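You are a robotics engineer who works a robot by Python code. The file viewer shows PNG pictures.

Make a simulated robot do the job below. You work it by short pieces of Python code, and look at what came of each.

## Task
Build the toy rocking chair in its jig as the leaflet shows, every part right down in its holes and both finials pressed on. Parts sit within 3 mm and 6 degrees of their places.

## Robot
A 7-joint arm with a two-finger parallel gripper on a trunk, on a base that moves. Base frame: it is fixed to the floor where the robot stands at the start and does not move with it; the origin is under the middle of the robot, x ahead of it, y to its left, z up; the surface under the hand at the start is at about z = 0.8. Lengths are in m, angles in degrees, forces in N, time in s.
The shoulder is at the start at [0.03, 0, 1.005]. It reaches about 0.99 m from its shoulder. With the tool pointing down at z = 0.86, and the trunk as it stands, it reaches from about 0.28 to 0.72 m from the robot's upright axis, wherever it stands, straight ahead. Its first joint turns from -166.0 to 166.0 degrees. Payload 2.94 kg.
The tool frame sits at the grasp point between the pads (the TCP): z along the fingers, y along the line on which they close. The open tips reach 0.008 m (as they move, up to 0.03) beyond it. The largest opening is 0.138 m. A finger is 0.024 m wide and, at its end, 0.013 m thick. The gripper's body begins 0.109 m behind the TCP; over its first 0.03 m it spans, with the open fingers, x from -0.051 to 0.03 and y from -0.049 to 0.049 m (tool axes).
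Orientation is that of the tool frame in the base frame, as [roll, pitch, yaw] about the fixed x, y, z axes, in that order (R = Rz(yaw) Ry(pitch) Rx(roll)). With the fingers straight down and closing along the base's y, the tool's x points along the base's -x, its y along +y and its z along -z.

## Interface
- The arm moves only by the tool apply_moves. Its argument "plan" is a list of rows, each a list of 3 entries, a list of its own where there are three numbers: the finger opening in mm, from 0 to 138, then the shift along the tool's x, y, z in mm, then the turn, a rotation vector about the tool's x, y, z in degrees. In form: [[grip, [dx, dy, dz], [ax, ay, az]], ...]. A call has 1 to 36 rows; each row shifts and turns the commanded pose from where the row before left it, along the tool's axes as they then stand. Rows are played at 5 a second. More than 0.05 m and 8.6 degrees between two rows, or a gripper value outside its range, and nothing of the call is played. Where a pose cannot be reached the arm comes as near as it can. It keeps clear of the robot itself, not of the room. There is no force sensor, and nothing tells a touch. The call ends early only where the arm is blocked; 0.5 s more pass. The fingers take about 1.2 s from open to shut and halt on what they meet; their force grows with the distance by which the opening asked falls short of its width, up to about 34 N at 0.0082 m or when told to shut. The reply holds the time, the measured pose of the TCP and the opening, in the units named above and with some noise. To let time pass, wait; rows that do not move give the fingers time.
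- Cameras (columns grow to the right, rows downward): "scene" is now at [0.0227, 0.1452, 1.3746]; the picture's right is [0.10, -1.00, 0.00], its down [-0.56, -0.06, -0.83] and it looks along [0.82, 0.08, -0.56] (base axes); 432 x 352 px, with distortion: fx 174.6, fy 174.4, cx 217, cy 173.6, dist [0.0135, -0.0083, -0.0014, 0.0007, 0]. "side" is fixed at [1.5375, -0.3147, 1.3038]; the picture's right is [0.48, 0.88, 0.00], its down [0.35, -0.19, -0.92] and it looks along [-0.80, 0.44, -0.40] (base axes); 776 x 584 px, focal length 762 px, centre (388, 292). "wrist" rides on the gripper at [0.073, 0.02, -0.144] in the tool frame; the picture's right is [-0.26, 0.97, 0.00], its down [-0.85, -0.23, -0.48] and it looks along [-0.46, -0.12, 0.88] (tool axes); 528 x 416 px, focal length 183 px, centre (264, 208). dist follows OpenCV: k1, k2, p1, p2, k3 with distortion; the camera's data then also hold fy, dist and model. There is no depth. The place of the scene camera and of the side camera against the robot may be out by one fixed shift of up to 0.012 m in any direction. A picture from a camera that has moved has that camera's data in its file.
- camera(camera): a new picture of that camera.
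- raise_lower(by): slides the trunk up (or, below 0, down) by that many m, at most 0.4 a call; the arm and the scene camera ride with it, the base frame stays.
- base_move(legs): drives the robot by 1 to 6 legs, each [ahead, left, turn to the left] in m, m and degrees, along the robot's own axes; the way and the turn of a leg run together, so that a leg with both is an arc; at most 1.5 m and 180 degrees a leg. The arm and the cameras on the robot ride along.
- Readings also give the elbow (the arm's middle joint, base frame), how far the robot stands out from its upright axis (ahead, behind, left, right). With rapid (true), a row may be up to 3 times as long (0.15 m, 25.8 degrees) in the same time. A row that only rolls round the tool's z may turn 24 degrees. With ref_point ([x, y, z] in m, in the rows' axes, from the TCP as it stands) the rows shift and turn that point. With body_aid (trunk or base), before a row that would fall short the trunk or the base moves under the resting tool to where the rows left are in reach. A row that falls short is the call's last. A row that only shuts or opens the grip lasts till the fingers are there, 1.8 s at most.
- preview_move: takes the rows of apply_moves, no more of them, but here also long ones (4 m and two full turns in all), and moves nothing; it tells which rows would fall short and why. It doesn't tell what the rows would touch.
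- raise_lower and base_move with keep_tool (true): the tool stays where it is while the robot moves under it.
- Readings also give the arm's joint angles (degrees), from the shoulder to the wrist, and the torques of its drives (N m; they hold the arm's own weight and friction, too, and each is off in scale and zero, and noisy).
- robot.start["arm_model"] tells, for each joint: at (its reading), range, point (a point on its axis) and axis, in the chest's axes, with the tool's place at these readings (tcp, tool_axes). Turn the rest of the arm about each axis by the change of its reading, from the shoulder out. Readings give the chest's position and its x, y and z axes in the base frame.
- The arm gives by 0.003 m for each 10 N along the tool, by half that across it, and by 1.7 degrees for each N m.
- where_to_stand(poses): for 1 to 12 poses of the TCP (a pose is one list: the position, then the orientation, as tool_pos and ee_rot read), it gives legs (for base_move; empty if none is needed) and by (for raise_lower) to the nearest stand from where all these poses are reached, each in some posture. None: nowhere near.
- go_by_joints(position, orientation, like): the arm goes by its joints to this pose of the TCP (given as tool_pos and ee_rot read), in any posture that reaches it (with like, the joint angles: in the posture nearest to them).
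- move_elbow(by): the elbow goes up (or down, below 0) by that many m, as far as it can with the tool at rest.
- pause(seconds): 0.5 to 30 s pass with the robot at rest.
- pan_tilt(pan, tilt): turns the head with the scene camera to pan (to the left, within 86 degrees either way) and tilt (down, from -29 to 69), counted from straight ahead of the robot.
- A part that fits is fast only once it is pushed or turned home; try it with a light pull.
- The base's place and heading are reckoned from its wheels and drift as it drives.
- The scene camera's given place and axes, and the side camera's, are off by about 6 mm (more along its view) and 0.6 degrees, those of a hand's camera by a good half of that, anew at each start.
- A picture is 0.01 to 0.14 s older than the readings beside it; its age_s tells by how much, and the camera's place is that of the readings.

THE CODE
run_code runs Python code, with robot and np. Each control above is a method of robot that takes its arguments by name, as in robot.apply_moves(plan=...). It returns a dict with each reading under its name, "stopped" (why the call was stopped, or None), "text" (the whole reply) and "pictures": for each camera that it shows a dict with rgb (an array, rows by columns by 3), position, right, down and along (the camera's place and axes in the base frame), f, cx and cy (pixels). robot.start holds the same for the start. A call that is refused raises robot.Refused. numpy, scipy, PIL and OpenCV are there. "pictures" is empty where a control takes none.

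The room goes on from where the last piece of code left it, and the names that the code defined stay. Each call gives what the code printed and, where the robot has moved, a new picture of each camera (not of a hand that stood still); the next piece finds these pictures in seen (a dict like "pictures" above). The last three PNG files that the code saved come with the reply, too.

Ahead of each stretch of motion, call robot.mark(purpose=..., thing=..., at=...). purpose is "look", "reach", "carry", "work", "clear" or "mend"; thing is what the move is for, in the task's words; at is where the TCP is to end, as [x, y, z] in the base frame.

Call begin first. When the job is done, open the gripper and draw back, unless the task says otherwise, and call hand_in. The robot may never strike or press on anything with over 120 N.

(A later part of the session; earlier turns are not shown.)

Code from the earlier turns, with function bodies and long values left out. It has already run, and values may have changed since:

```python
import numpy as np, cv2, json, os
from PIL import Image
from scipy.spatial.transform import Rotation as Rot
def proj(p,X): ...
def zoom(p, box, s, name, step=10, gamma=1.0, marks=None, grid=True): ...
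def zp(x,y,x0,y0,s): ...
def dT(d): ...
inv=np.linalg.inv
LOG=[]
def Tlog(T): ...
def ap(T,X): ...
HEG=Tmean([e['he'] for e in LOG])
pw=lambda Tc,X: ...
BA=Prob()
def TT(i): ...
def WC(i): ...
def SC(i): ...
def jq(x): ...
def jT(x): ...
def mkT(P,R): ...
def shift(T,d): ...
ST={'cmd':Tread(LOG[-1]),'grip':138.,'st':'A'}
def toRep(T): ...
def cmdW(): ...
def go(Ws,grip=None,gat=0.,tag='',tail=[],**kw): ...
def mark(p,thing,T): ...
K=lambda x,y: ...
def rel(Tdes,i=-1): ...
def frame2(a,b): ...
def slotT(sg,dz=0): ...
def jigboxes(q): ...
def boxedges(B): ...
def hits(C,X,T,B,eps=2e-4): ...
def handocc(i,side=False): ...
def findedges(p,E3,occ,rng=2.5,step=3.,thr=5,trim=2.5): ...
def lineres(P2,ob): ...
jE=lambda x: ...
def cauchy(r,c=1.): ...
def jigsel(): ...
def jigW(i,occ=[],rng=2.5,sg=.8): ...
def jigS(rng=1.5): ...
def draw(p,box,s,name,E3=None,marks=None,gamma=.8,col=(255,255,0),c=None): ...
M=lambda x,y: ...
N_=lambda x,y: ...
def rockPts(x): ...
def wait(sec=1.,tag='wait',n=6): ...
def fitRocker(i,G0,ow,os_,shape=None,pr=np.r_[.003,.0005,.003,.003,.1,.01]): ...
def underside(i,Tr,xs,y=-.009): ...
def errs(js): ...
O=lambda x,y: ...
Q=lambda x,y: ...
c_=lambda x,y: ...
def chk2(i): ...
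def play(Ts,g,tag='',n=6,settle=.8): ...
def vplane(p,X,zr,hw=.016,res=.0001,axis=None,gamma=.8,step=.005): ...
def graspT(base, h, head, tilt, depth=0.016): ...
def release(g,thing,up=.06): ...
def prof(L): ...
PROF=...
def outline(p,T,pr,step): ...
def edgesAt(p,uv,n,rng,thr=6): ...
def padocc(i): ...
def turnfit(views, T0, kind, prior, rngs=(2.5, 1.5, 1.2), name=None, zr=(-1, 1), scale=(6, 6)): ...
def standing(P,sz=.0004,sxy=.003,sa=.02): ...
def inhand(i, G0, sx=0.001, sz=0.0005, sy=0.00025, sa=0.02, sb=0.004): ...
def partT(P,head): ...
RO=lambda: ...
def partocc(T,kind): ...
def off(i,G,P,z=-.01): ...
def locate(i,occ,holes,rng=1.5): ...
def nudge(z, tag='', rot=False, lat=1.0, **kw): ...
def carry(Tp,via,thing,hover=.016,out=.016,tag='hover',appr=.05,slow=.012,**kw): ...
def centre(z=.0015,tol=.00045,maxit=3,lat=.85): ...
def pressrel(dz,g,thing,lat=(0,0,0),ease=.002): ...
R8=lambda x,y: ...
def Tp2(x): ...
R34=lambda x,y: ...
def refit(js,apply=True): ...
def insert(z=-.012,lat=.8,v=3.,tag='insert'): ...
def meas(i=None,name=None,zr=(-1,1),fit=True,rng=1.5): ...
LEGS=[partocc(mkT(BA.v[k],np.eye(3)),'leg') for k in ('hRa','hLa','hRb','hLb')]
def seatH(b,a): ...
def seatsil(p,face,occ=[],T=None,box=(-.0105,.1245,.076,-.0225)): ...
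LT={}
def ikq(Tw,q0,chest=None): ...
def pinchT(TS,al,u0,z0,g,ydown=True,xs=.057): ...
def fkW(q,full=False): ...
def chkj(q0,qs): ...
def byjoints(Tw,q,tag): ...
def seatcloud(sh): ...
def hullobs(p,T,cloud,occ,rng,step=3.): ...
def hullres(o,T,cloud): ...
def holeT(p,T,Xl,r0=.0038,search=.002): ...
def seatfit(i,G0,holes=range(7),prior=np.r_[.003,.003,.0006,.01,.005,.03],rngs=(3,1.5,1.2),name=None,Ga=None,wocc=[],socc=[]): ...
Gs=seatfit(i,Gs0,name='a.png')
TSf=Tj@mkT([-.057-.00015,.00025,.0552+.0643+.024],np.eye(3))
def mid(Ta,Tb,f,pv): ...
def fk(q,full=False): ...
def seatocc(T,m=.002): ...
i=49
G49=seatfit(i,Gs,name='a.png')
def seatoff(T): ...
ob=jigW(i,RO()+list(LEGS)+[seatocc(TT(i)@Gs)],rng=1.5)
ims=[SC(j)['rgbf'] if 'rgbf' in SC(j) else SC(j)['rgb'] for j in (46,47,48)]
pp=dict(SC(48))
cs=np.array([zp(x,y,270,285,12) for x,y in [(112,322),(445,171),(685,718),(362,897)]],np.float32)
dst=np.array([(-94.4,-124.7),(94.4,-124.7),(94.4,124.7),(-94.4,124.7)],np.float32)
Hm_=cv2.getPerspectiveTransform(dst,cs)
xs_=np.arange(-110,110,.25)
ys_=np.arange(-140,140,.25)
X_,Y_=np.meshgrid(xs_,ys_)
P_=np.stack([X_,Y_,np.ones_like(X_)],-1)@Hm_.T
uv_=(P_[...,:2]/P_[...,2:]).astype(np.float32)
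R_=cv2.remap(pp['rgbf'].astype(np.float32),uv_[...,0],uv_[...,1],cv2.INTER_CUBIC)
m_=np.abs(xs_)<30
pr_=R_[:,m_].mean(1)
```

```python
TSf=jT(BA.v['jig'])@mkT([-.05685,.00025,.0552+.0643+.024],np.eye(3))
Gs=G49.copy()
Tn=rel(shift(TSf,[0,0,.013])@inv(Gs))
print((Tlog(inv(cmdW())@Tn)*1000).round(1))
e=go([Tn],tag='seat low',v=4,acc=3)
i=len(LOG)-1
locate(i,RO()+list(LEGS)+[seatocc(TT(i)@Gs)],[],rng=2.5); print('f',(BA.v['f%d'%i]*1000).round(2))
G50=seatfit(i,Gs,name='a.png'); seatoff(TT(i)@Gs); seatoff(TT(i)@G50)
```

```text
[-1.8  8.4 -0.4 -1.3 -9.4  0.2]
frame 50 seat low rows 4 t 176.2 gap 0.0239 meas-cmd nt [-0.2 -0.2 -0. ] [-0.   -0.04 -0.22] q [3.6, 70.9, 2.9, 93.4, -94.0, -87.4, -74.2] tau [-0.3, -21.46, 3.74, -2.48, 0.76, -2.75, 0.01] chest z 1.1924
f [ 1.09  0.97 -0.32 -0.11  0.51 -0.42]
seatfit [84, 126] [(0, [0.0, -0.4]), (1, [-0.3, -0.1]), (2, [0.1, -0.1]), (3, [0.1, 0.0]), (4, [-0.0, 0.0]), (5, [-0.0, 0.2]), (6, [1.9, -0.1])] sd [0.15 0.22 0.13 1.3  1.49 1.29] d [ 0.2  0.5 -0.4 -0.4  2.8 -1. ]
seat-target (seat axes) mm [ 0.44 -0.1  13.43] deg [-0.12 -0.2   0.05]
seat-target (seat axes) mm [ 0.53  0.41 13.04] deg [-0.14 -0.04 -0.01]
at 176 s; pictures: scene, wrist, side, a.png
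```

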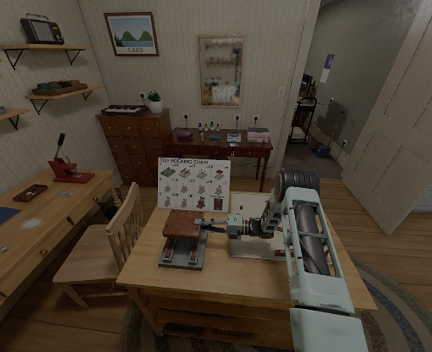

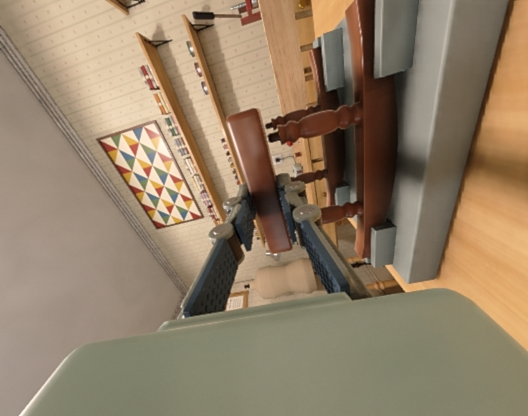

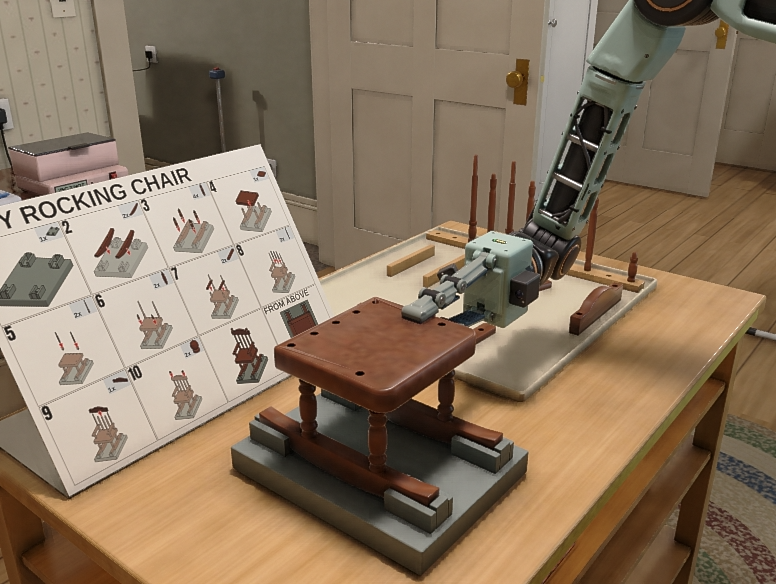

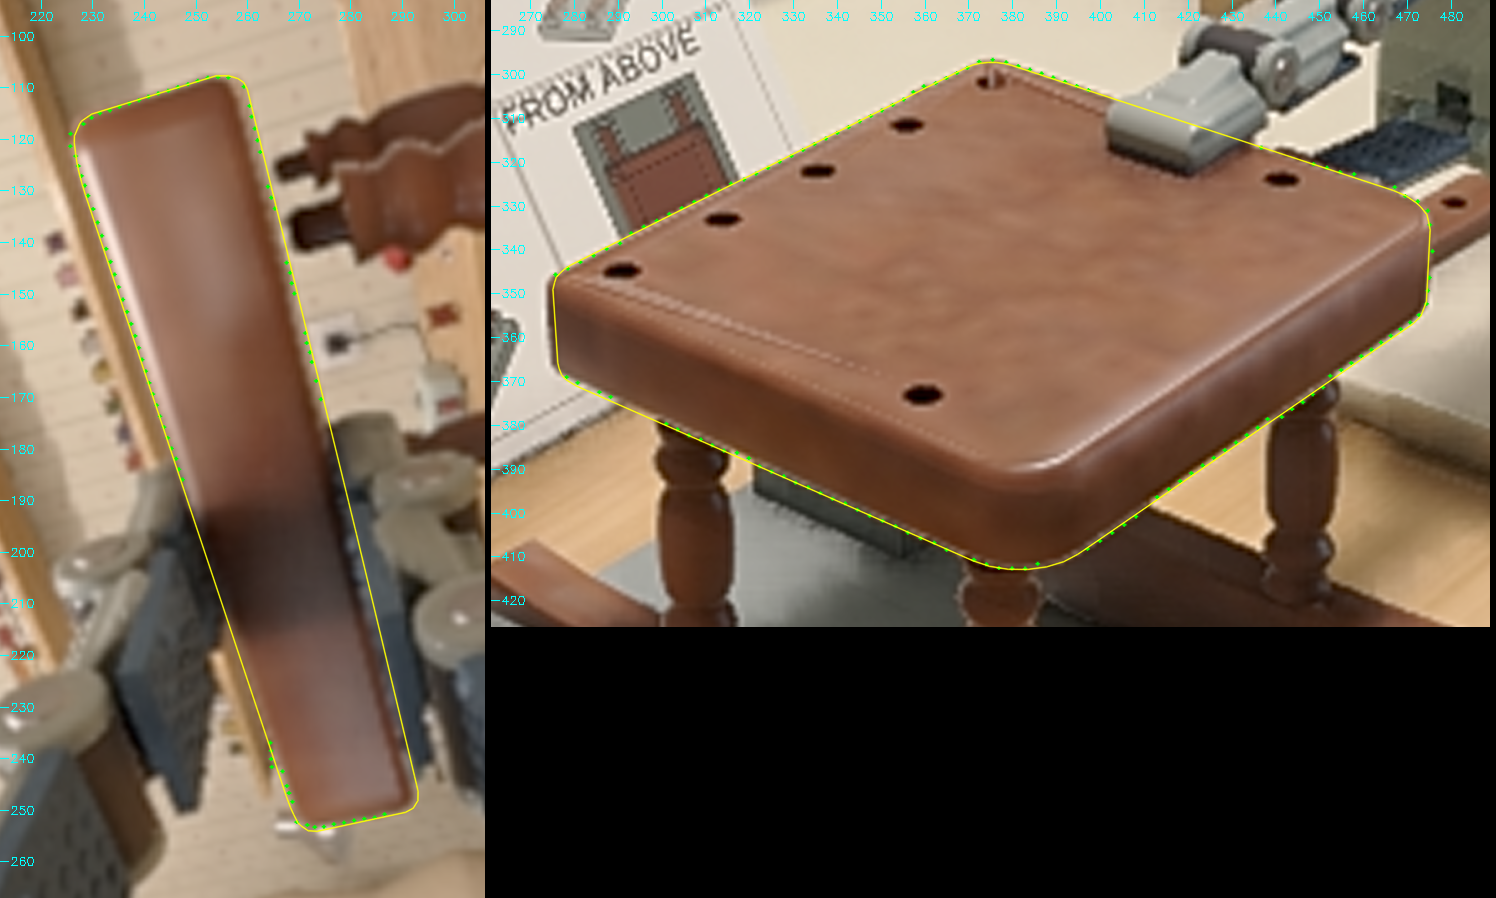

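```python
Gs=Gs@dT(Tlog(inv(Gs)@G50)*.6)
Tl=shift(ST['cmd'],toRep(shift(cmdW(),-TSf[:3,0]*.0004-TSf[:3,1]*.0002))[:3,3]-ST['cmd'][:3,3])
Ts=[shift(Tl,[0,0,-s_]) for s_ in (.0008,.002,.0035,.005,.0065,.008)]
e=play(Ts,[0]*len(Ts),'seat half'); i=len(LOG)-1
locate(i,RO()+list(LEGS)+[seatocc(TT(i)@Gs)],[],rng=2.5); print('f',(BA.v['f%d'%i]*1000).round(2))
G51=seatfit(i,Gs,name='a.png',prior=np.r_[.003,.003,.001,.05,.02,.03]); seatoff(TT(i)@Gs); seatoff(TT(i)@G51)
```

```text
frame 51 seat half rows 6 t 178.6 gap 0.0239 meas-cmd nt [ 0.4 -0.3  3. ] [-1.58  0.22 -0.19] q [4.0, 73.0, 3.4, 91.7, -94.0, -88.5, -74.5] tau [-0.45, -18.48, 1.27, -2.25, 0.03, -0.59, 0.04] chest z 1.1924
f [ 0.37  0.85 -0.28 -0.62  0.09  0.03]
seatfit [87, 122] [(0, [0.1, -0.5]), (1, [0.0, -0.0]), (2, [-0.1, -0.1]), (3, [-0.1, -0.0]), (4, [0.0, 0.1]), (5, [0.1, 0.1]), (6, [2.2, -0.1])] sd [0.17 0.23 0.13 1.32 1.52 1.36] d [-0.2 -0.7 -0.1 -2.3 -3.1 -2.3]
seat-target (seat axes) mm [ 1.52 -0.37 10.55] deg [-1.69  0.06  0.07]
seat-target (seat axes) mm [ 1.18 -1.05 10.66] deg [-1.82 -0.12 -0.06]
at 179 s; pictures: scene, wrist, side, a.png
```

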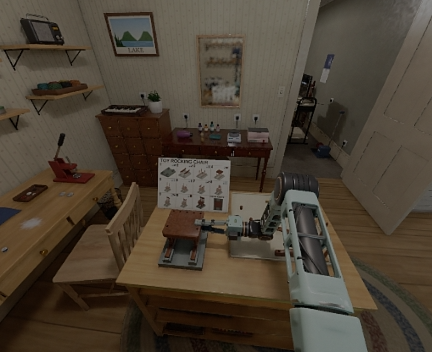

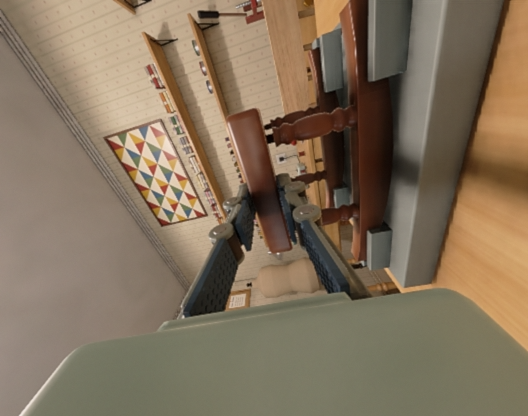

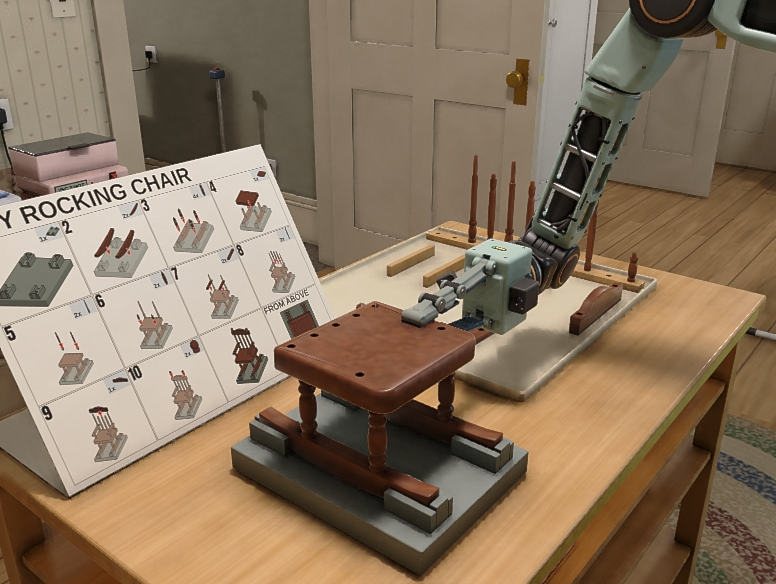

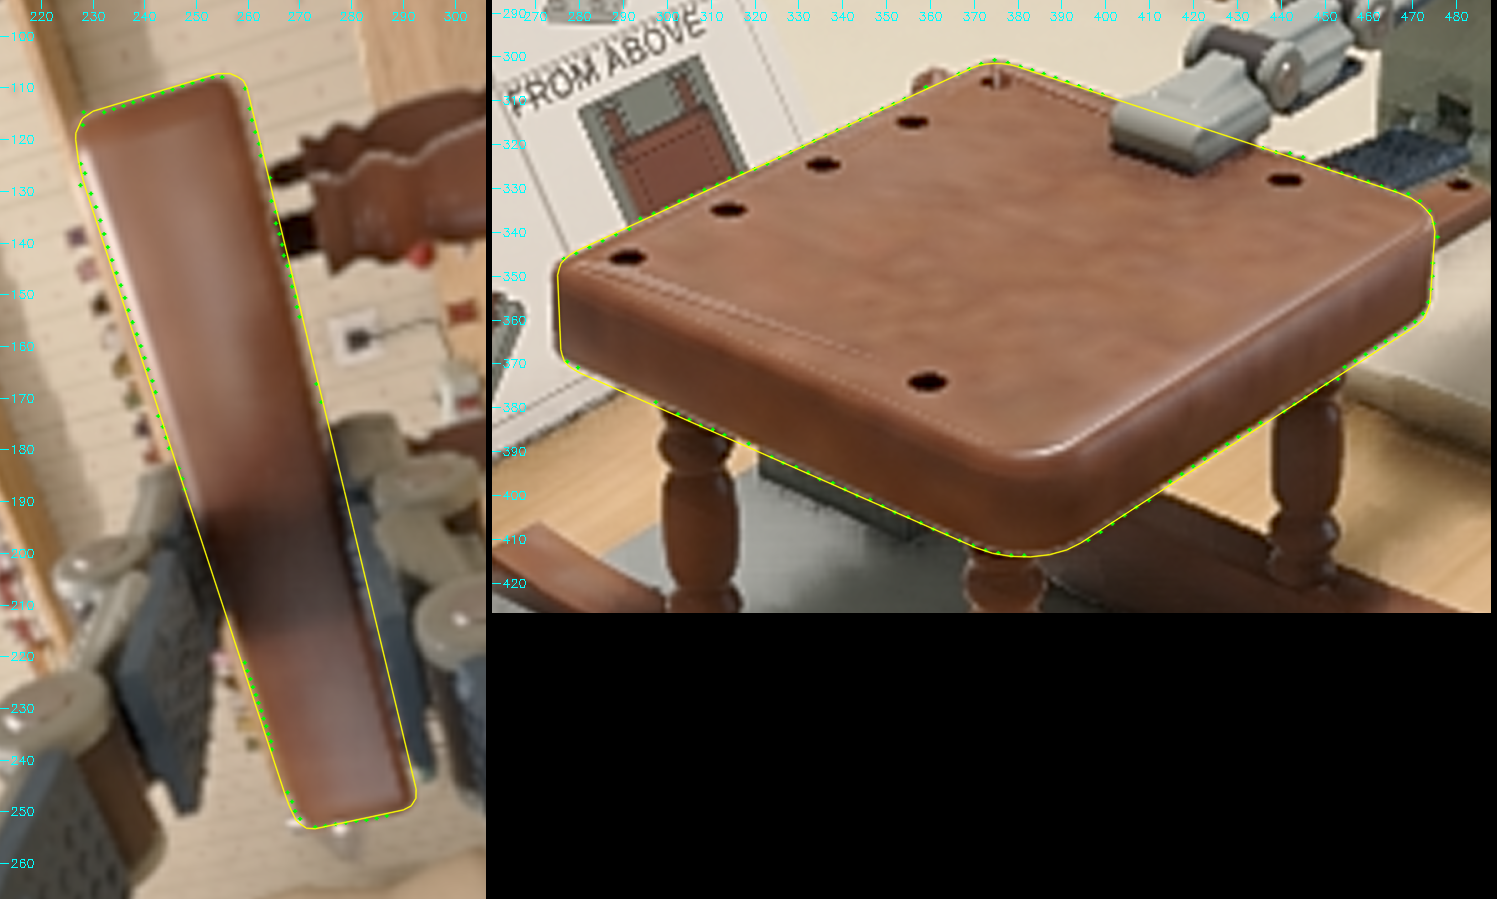

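```python
def drawleg(c,p,box,sc,T,col=(255,255,0)):
    X,_=outline(p,T,PROF['leg'],.4); u=proj(p,X)
    for q_ in u: cv2.circle(c,tuple(int(v) for v in (q_-box[:2])*sc),0,col,-1)
ims=[]
for j in (49,50,51):
    box=np.array((255,100,305,155)); c=zoom(WC(j),box,12,None,gamma=.55)
    for k in ('hLa','hRa'): drawleg(c,WC(j),box,12,LT[k])
    ims.append(c)
Image.fromarray(np.hstack(ims)).save('a.png')
for j,G_ in ((49,G49),(50,G50),(51,G51)):
    print(j,'cam in seat frame',(ap(inv(TT(j)@G_),WC(j)['position'])*1000).round(1))
    for k in LT:
        print('  ',k,(ap(inv(TT(j)@G_),ap(LT[k],[0,0,.074]))*1000-[56.7,0,-24]).round(1))
ims=[]
for j in (48,50,51):
    box=np.array((290,385,465,480)); c=zoom(SC(j),box,7,None,gamma=.6)
    for k in ('hRb','hRa','hLb'): drawleg(c,SC(j),box,7,LT[k])
    ims.append(c)
Image.fromarray(np.vstack(ims[::2])).save('b.png')
```

```text
49 cam in seat frame [-11.1 219.  -26.2]
   hRa [-41.9 -55.6 -11.3]
   hRb [ 47.5 -54.5 -11.6]
   hLa [-42.6  55.6 -11.6]
   hLb [ 47.4  56.5 -11.4]
50 cam in seat frame [-11.4 218.4 -25.9]
   hRa [-45.5 -56.2  -2.8]
   hRb [ 43.9 -55.9  -3.2]
   hLa [-45.2  55.1  -3. ]
   hLb [44.9 55.1 -2.8]
51 cam in seat frame [-11.4 219.2 -25.4]
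   hRa [-46.1 -54.7  -1.9]
   hRb [ 43.3 -54.4  -2.4]
   hLa [-45.9  56.5   1.1]
   hLb [44.2 56.6  1.1]
at 179 s; pictures: a.png, b.png
```

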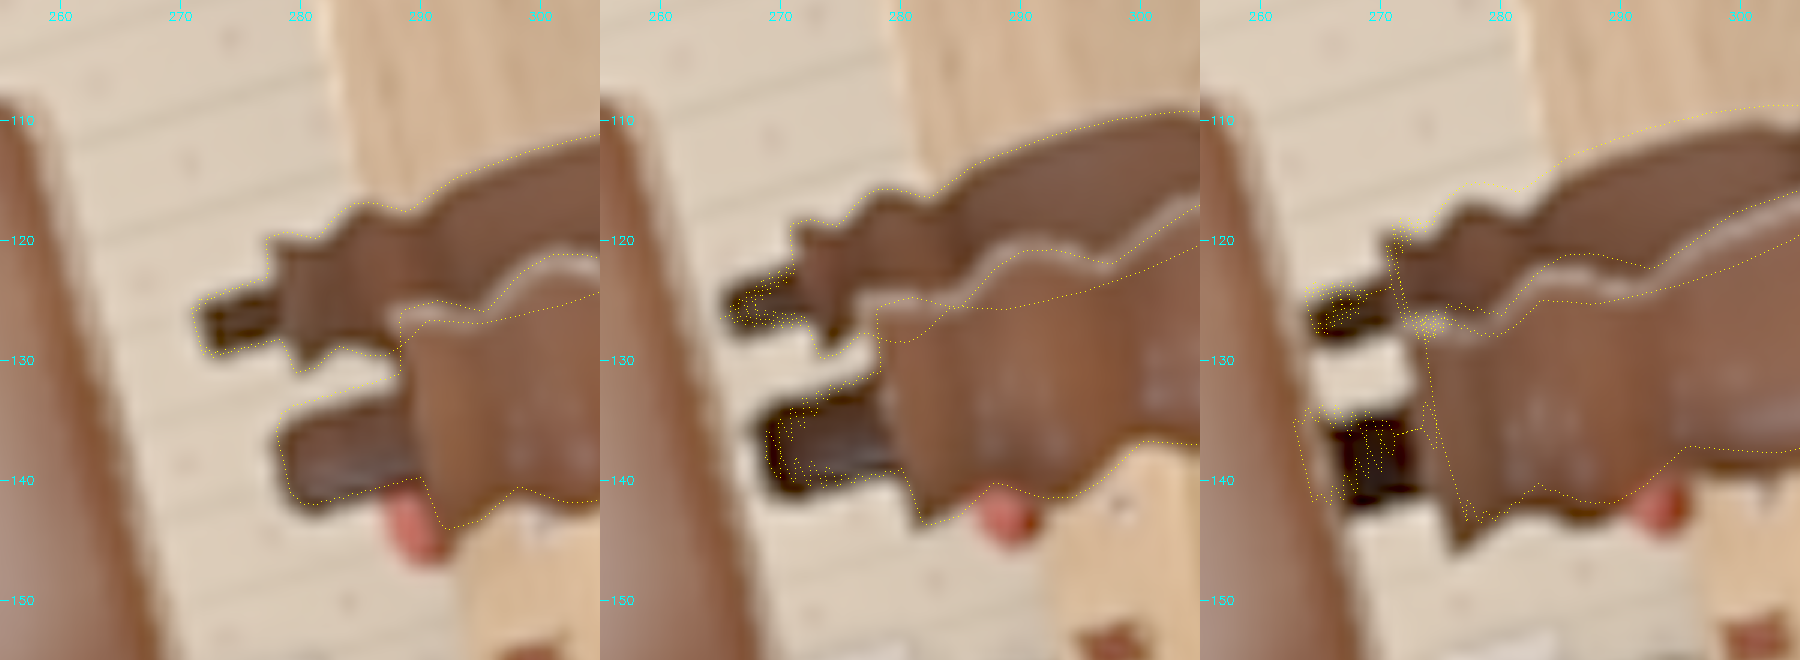

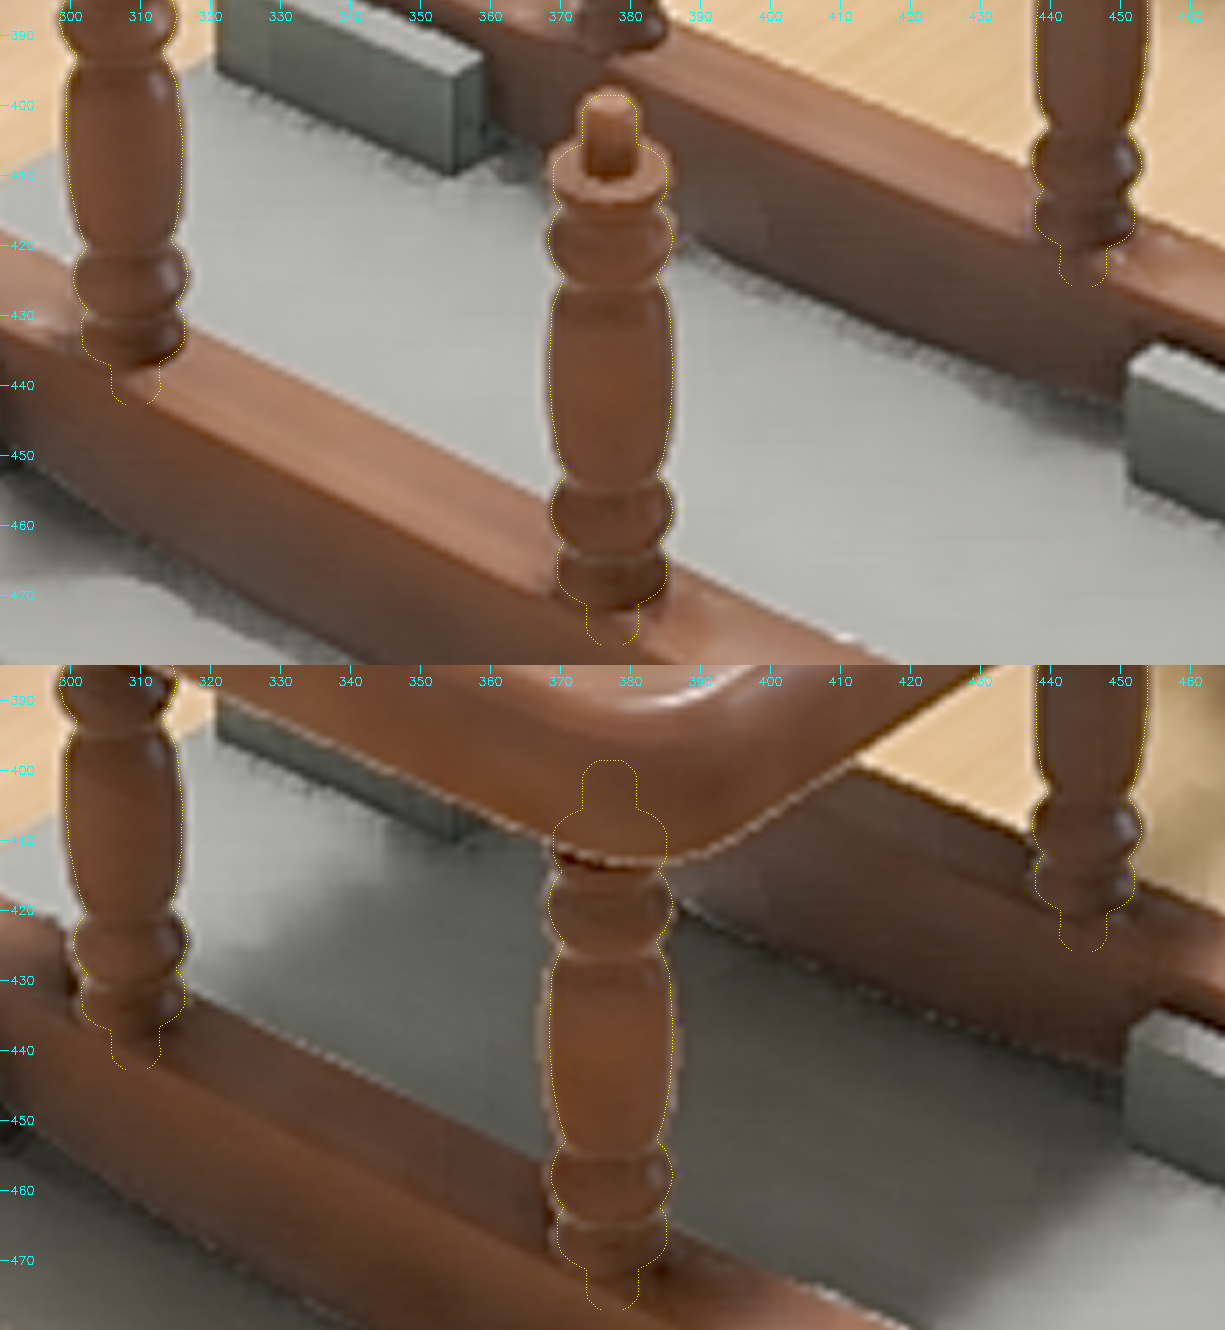

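```python
def legW(i,occ,rng=2.,parts=None,sg=.6):
    parts=parts or {k:(LT[k],'leg') for k in LT}
    p=WC(i); Xs=[];U=[];N=[]
    for k,(T_,kind) in parts.items():
        X,n=outline(p,T_,PROF[kind],1.5); zb=ap(inv(T_),X)[:,2]; ok=zb>.002
        for To,B in occ+[partocc(T2,k2) for kk,(T2,k2) in parts.items() if kk!=k]: ok&=~hits(p['position'],X,To,B)
        uv=proj(p,X); oo,k2,gm=edgesAt(p,uv,n,rng); ok&=k2&(uv.min(1)>3)&(uv[:,0]<524)&(uv[:,1]<412)&(gm>12)
        Xs.append(X[ok]); U.append((uv+oo[:,None]*n)[ok]); N.append(n[ok])
    Xs=np.vstack(Xs);U=np.vstack(U);N=np.vstack(N); Tr=LOG[i]['T']
    def res(s,f,h):
        r=np.sum((pw(dT(s)@Tr@dT(f)@HEG@dT(h),Xs)-U)*N,1); return cauchy(r,.5)/sg
    BA.add(('lw',i),[LOG[i]['st'],'f%d'%i,'he'],res); return U,N,Xs
GG={}
for j,G_ in ((49,G49),(50,G50),(51,G51)):
    for it in range(3):
        U_,N_,X_=legW(j,[seatocc(TT(j)@G_),handocc(j)]+RO(),rng=2.2 if it==0 else 1.4); BA.solve(['f%d'%j])
    print(j,len(U_),'f',(BA.v['f%d'%j]*1000).round(2))
    GG[j]=seatfit(j,G_,Ga=Gs,prior=np.r_[.001,.001,.0006,.01,.005,.005])
    for k in LT: print('  ',k,(ap(inv(TT(j)@GG[j]),ap(LT[k],[0,0,.074]))*1000-[56.7,0,-24]).round(1))
zoom(WC(51),(255,90,400,235),7,'a.png',gamma=.6,marks=U_);
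```

```text
49 166 f [ 1.16  1.3  -0.04  0.51  2.27  0.88]
seatfit [49, 117] [(0, [-0.0, -0.2]), (1, [-0.1, -0.0]), (2, [0.0, -0.0]), (3, [0.1, 0.0]), (4, [0.0, -0.0]), (5, [-0.1, 0.1]), (6, [2.0, -0.1])] sd [0.17 0.23 0.15 1.22 1.39 1.24] d [ 0.1 -0.7  0.8  1.7 -0.8  1.2]
   hRa [-42.2 -55.3 -11.5]
   hRb [ 47.1 -54.2 -11.8]
   hLa [-42.9  56.  -11.9]
   hLb [ 47.1  56.8 -11.7]
50 132 f [ 0.36  1.44  0.15  0.66  1.62 -0.12]
seatfit [53, 127] [(0, [0.0, -0.2]), (1, [-0.2, -0.0]), (2, [0.0, -0.1]), (3, [0.1, 0.0]), (4, [-0.0, 0.0]), (5, [0.0, 0.1]), (6, [2.0, -0.1])] sd [0.18 0.24 0.16 1.28 1.49 1.23] d [ 0.  -0.   0.8  0.9  1.6  0.2]
   hRa [-46.1 -55.5  -3.2]
   hRb [ 43.2 -55.2  -3.6]
   hLa [-45.8  55.7  -3.5]
   hLb [44.2 55.8 -3.3]
51 110 f [ 0.53  2.42  0.45  0.75  1.93 -0.35]
seatfit [84, 119] [(0, [0.1, -0.2]), (1, [0.0, -0.0]), (2, [-0.1, -0.0]), (3, [-0.1, -0.0]), (4, [0.0, 0.1]), (5, [0.1, 0.0]), (6, [2.2, -0.2])] sd [0.16 0.22 0.13 1.26 1.4  1.27] d [-0.1  0.1  1.6  1.4 -1.8 -0.8]
   hRa [-46.  -54.8  -1.8]
   hRb [ 43.3 -54.4  -2.2]
   hLa [-45.8  56.4   1. ]
   hLb [44.2 56.5  1.2]
at 179 s; pictures: a.png
```

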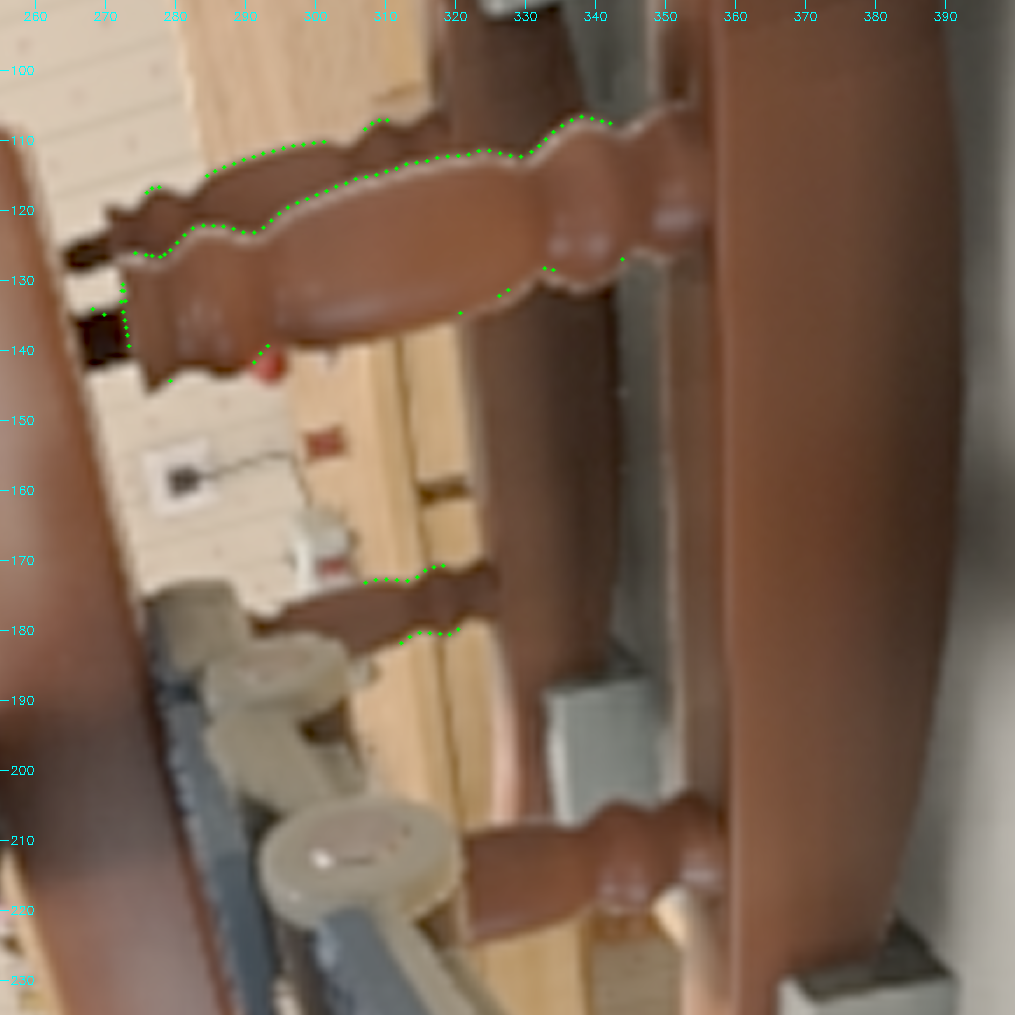

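```python
Tb0=cmdW(); Pn=ap(TSf,[.0567,.055,-.02])
def seatcmd(dx,dy,dz,yaw,roll=0.,pitch=0.):
    R_=TSf[:3,:3]@Rot.from_rotvec(np.radians([roll,pitch,yaw])).as_matrix()@TSf[:3,:3].T
    return toRep(mkT(Pn+R_@(Tb0[:3,3]-Pn)+TSf[:3,:3]@np.array([dx,dy,dz])/1000,R_@Tb0[:3,:3]))
mark('work','seat',shift(Tb0,[0,0,-.005]))
Ts=[seatcmd(-.1,-.5,0,-.15),seatcmd(-.2,-1.,0,-.35),seatcmd(-.3,-1.4,0,-.5),seatcmd(-.3,-1.7,0,-.6)]
e=play(Ts,[0]*len(Ts),'seat slide')
def seatstate(j,G_):
    occ=[seatocc(TT(j)@G_),handocc(j)]+RO()
    locate(j,RO()+list(LEGS)+[seatocc(TT(j)@G_)],[],rng=2.5)
    for it in range(3):
        legW(j,occ,rng=2.2 if it==0 else 1.4); BA.solve(['f%d'%j])
    GG[j]=seatfit(j,G_,Ga=Gs,prior=np.r_[.001,.001,.0006,.03,.01,.01],holes=range(6)); seatoff(TT(j)@GG[j])
    for k in LT: print('  ',k,(ap(inv(TT(j)@GG[j]),ap(LT[k],[0,0,.074]))*1000-[56.7,0,-25.5]).round(1))
seatstate(len(LOG)-1,GG[51])
```

```text
frame 52 seat slide rows 4 t 180.6 gap 0.0239 meas-cmd nt [-0.3 -0.2  2.2] [-1.53  0.23 -0.03] q [3.9, 72.9, 3.6, 92.1, -93.5, -88.1, -74.9] tau [-0.4, -18.64, 1.57, -2.04, 0.22, -0.53, 0.01] chest z 1.1924
seatfit [77, 128] [(0, [0.0, -0.1]), (1, [0.1, -0.1]), (2, [-0.0, -0.1]), (3, [0.0, 0.0]), (4, [-0.0, -0.0]), (5, [0.0, 0.1])] sd [0.17 0.22 0.13 1.29 1.41 1.26] d [-0.1 -0.1  1.7 -1.4 -0.4 -1.6]
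seat-target (seat axes) mm [ 0.61 -3.01 10.46] deg [-1.8   0.04 -0.5 ]
   hRa [-45.1 -53.1  -0.3]
   hRb [ 44.2 -52.1  -0.5]
   hLa [-45.7  58.1   2.7]
   hLb [44.3 58.9  3. ]
at 181 s; pictures: scene, wrist, side
```

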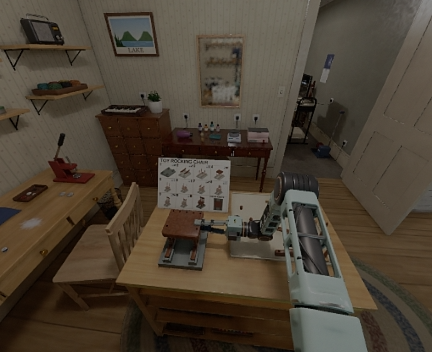

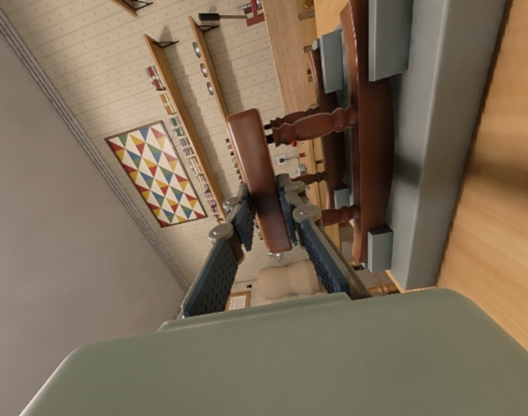

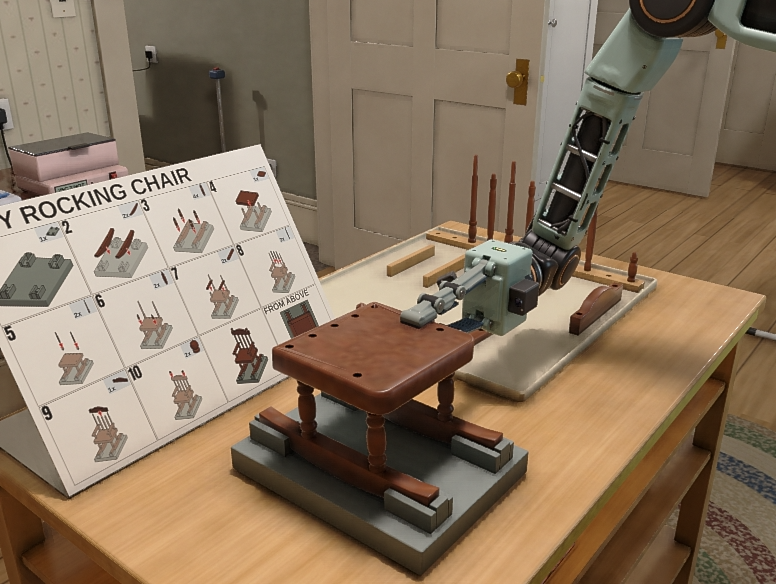

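```python
def legshift(j,k,ref,G_):
    # image shift of a leg between two side pictures, per height band
    out=[]
    for z0,z1 in ((.002,.02),(.02,.045)):
        r=[]
        for jj in (ref,j):
            p=SC(jj); X,n=outline(p,LT[k],PROF['leg'],.8); zb=ap(inv(LT[k]),X)[:,2]; ok=(zb>z0)&(zb<z1)&~hits(p['position'],X,*seatocc(TT(j)@G_,.004))
            uv=proj(p,X); oo,k2,gm=edgesAt(p,uv,n,2.5); ok&=k2&(np.abs(n[:,0])>.8)
            L_=ok&(n[:,0]<0); R_=ok&(n[:,0]>0)
            r.append((np.median(oo[R_]/n[R_,0])+np.median(oo[L_]/n[L_,0]))/2 if L_.sum()>2 and R_.sum()>2 else np.nan)
        out.append(np.round(r,2).tolist())
    return out
for j in (50,51,52):
    print(j,{k:legshift(j,k,48,GG[j]) for k in ('hRa','hRb','hLb')})
ims=[]
for j in (50,51,52):
    box=np.array((255,100,305,155)); c=zoom(WC(j),box,12,None,gamma=.55); ims.append(c)
Image.fromarray(np.hstack(ims)).save('a.png')
ims=[]
for j in (51,52):
    box=np.array((290,355,465,480)); c=zoom(SC(j),box,6,None,gamma=.6)
    for k in ('hRb','hRa','hLb'): drawleg(c,SC(j),box,6,LT[k])
    ims.append(c)
Image.fromarray(np.vstack(ims)).save('b.png')
```

```text
50 {'hRa': [[0.07, -0.11], [-0.05, -0.04]], 'hRb': [[-0.01, -0.67], [-0.09, 0.58]], 'hLb': [[-0.07, -0.2], [-0.08, -0.11]]}
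51 {'hRa': [[0.07, -0.25], [-0.04, -0.23]], 'hRb': [[-0.01, -0.86], [-0.09, 0.32]], 'hLb': [[-0.07, -0.2], [-0.11, -0.13]]}
52 {'hRa': [[0.07, -0.55], [-0.04, -1.16]], 'hRb': [[-0.01, -1.14], [-0.09, -0.85]], 'hLb': [[-0.07, -0.39], [-0.11, -0.69]]}
at 181 s; pictures: a.png, b.png
```

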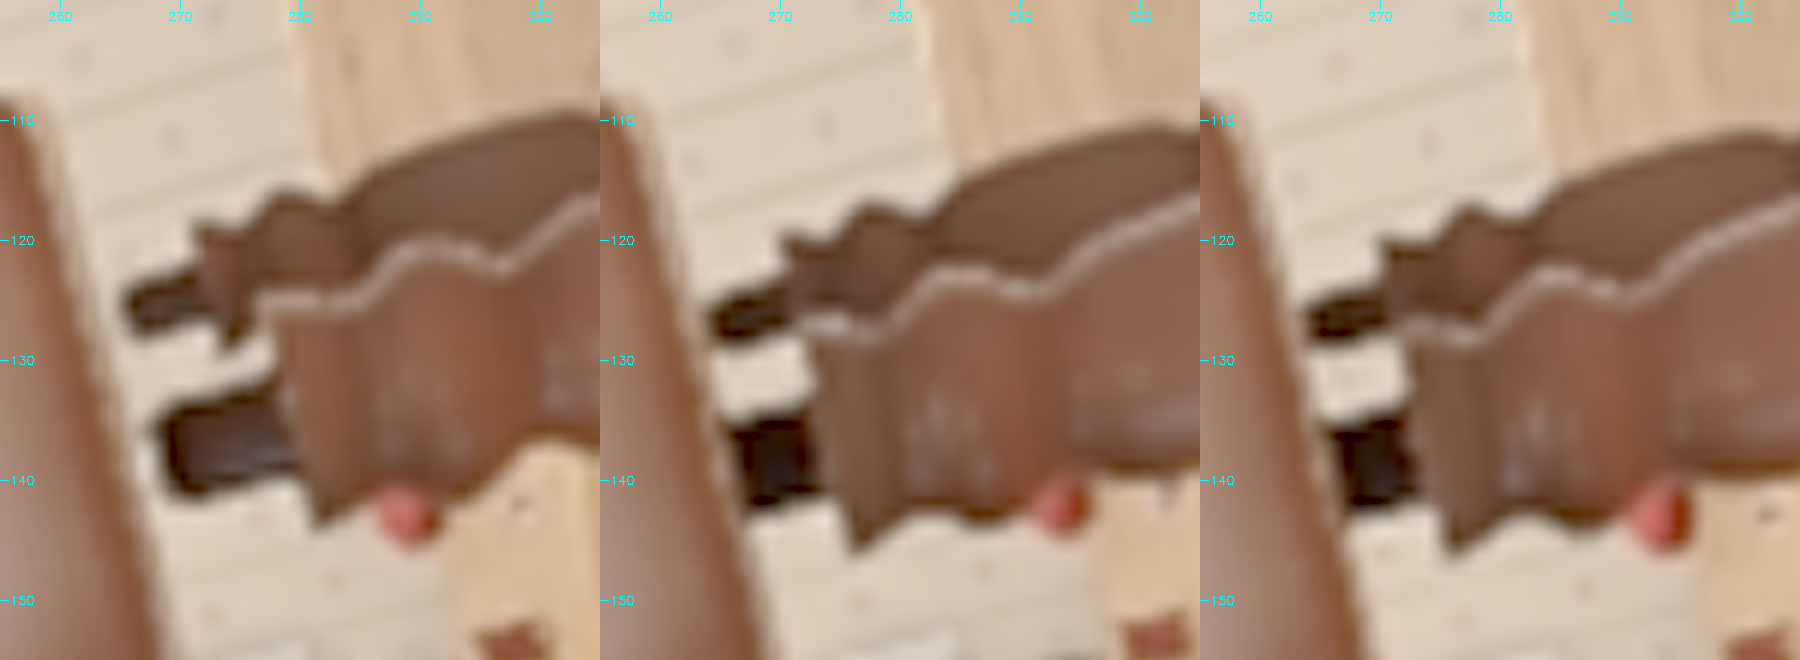

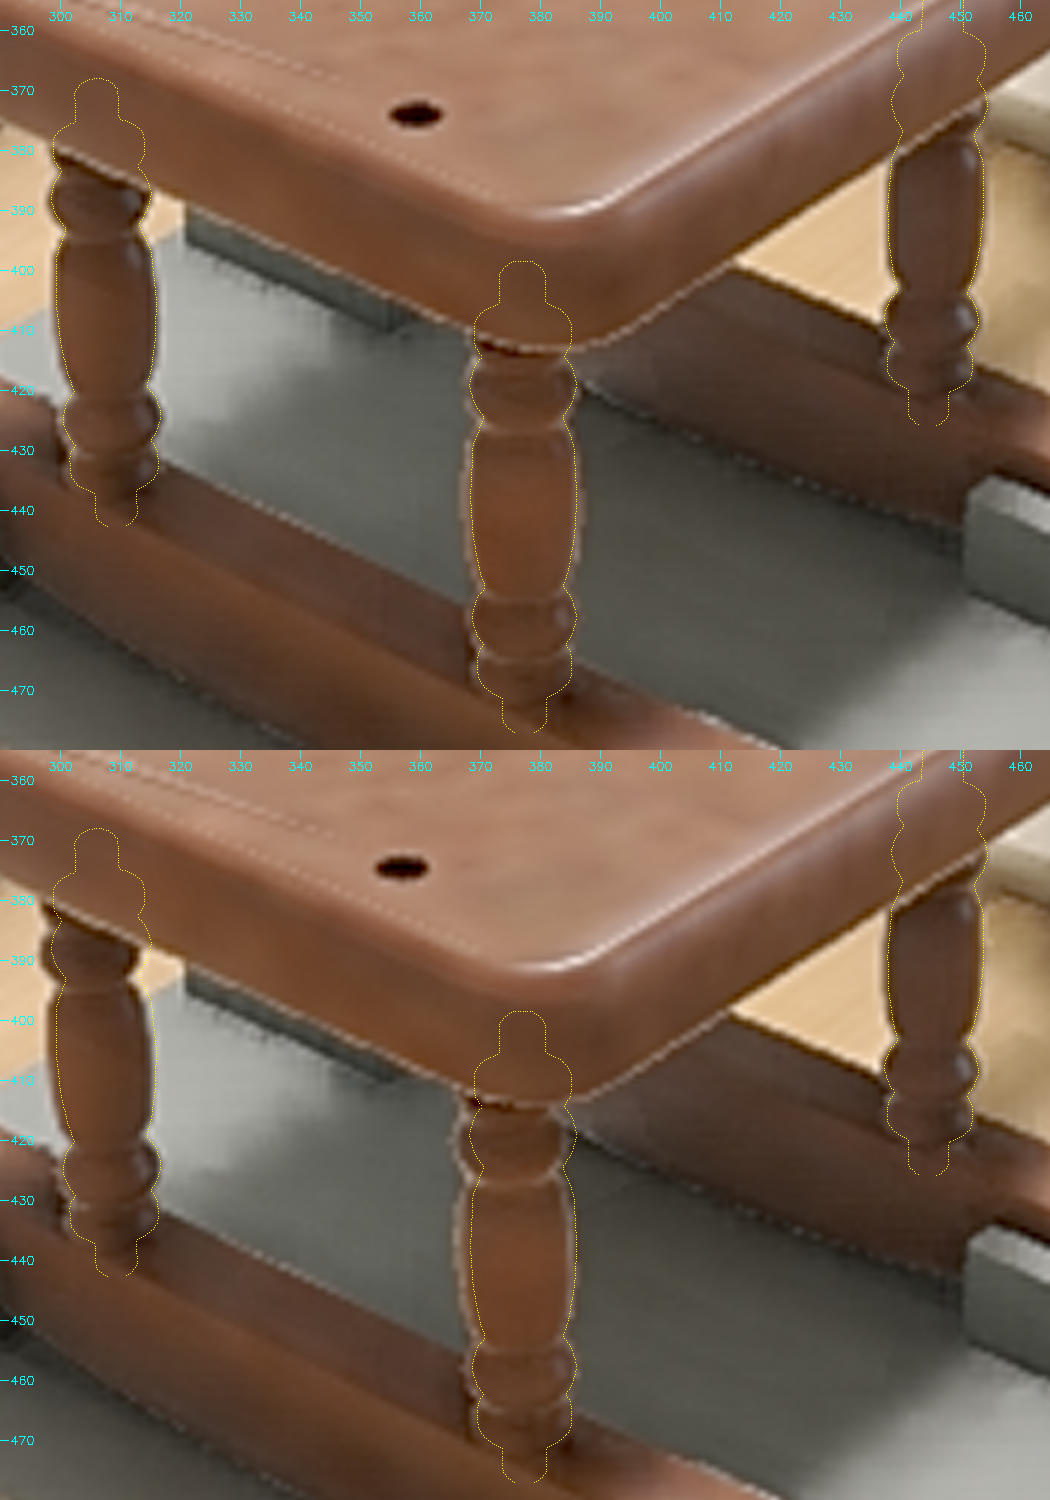

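```python
mark('mend','seat',shift(Tb0,[0,0,.003]))
Ts=[seatcmd(-.35,-1.3,1.1,-.5,-.9),seatcmd(-.4,-.9,2.2,-.4,-1.7),seatcmd(-.4,-.7,3.2,-.3,-2.5)]
e=play(Ts,[0]*len(Ts),'seat ease'); j=len(LOG)-1
seatstate(j,GG[52])
print(j,{k:legshift(j,k,48,GG[j]) for k in ('hRa','hRb','hLb')})
ims=[]
for jj in (50,52,j):
    box=np.array((255,100,305,155)); c=zoom(WC(jj),box,12,None,gamma=.55); ims.append(c)
Image.fromarray(np.hstack(ims)).save('a.png')
box=np.array((265,290,485,480)); c=zoom(SC(j),box,6,None,gamma=.6)
for k in ('hRb','hRa','hLb'): drawleg(c,SC(j),box,6,LT[k])
Image.fromarray(c).save('b.png')
```

```text
frame 53 seat ease rows 3 t 182.4 gap 0.0239 meas-cmd nt [-1.2 -0.4  0.4] [ 0.36 -0.18 -0.25] q [4.1, 73.3, 3.7, 91.6, -93.7, -88.6, -74.6] tau [-1.03, -20.94, 3.9, -2.78, 0.76, -2.82, 0.06] chest z 1.1924
seatfit [84, 126] [(0, [0.0, -0.3]), (1, [-0.1, -0.0]), (2, [0.2, -0.1]), (3, [0.0, -0.0]), (4, [-0.0, -0.0]), (5, [-0.0, 0.0])] sd [0.16 0.23 0.14 1.38 1.51 1.31] d [ 0.1 -0.4 -0.2 -1.7  0.3 -1. ]
seat-target (seat axes) mm [-1.06 -1.06 10.6 ] deg [-2.33 -0.18 -0.39]
   hRa [-43.5 -54.9  -0.8]
   hRb [ 45.8 -54.1  -1.4]
   hLa [-43.9  56.2   3.2]
   hLb [46.1 56.9  3.2]
53 {'hRa': [[0.07, -1.18], [-0.05, -1.81]], 'hRb': [[-0.01, -0.38], [-0.09, 0.3]], 'hLb': [[-0.07, -0.41], [-0.09, -0.6]]}
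at 182 s; pictures: scene, wrist, side, a.png, b.png
```

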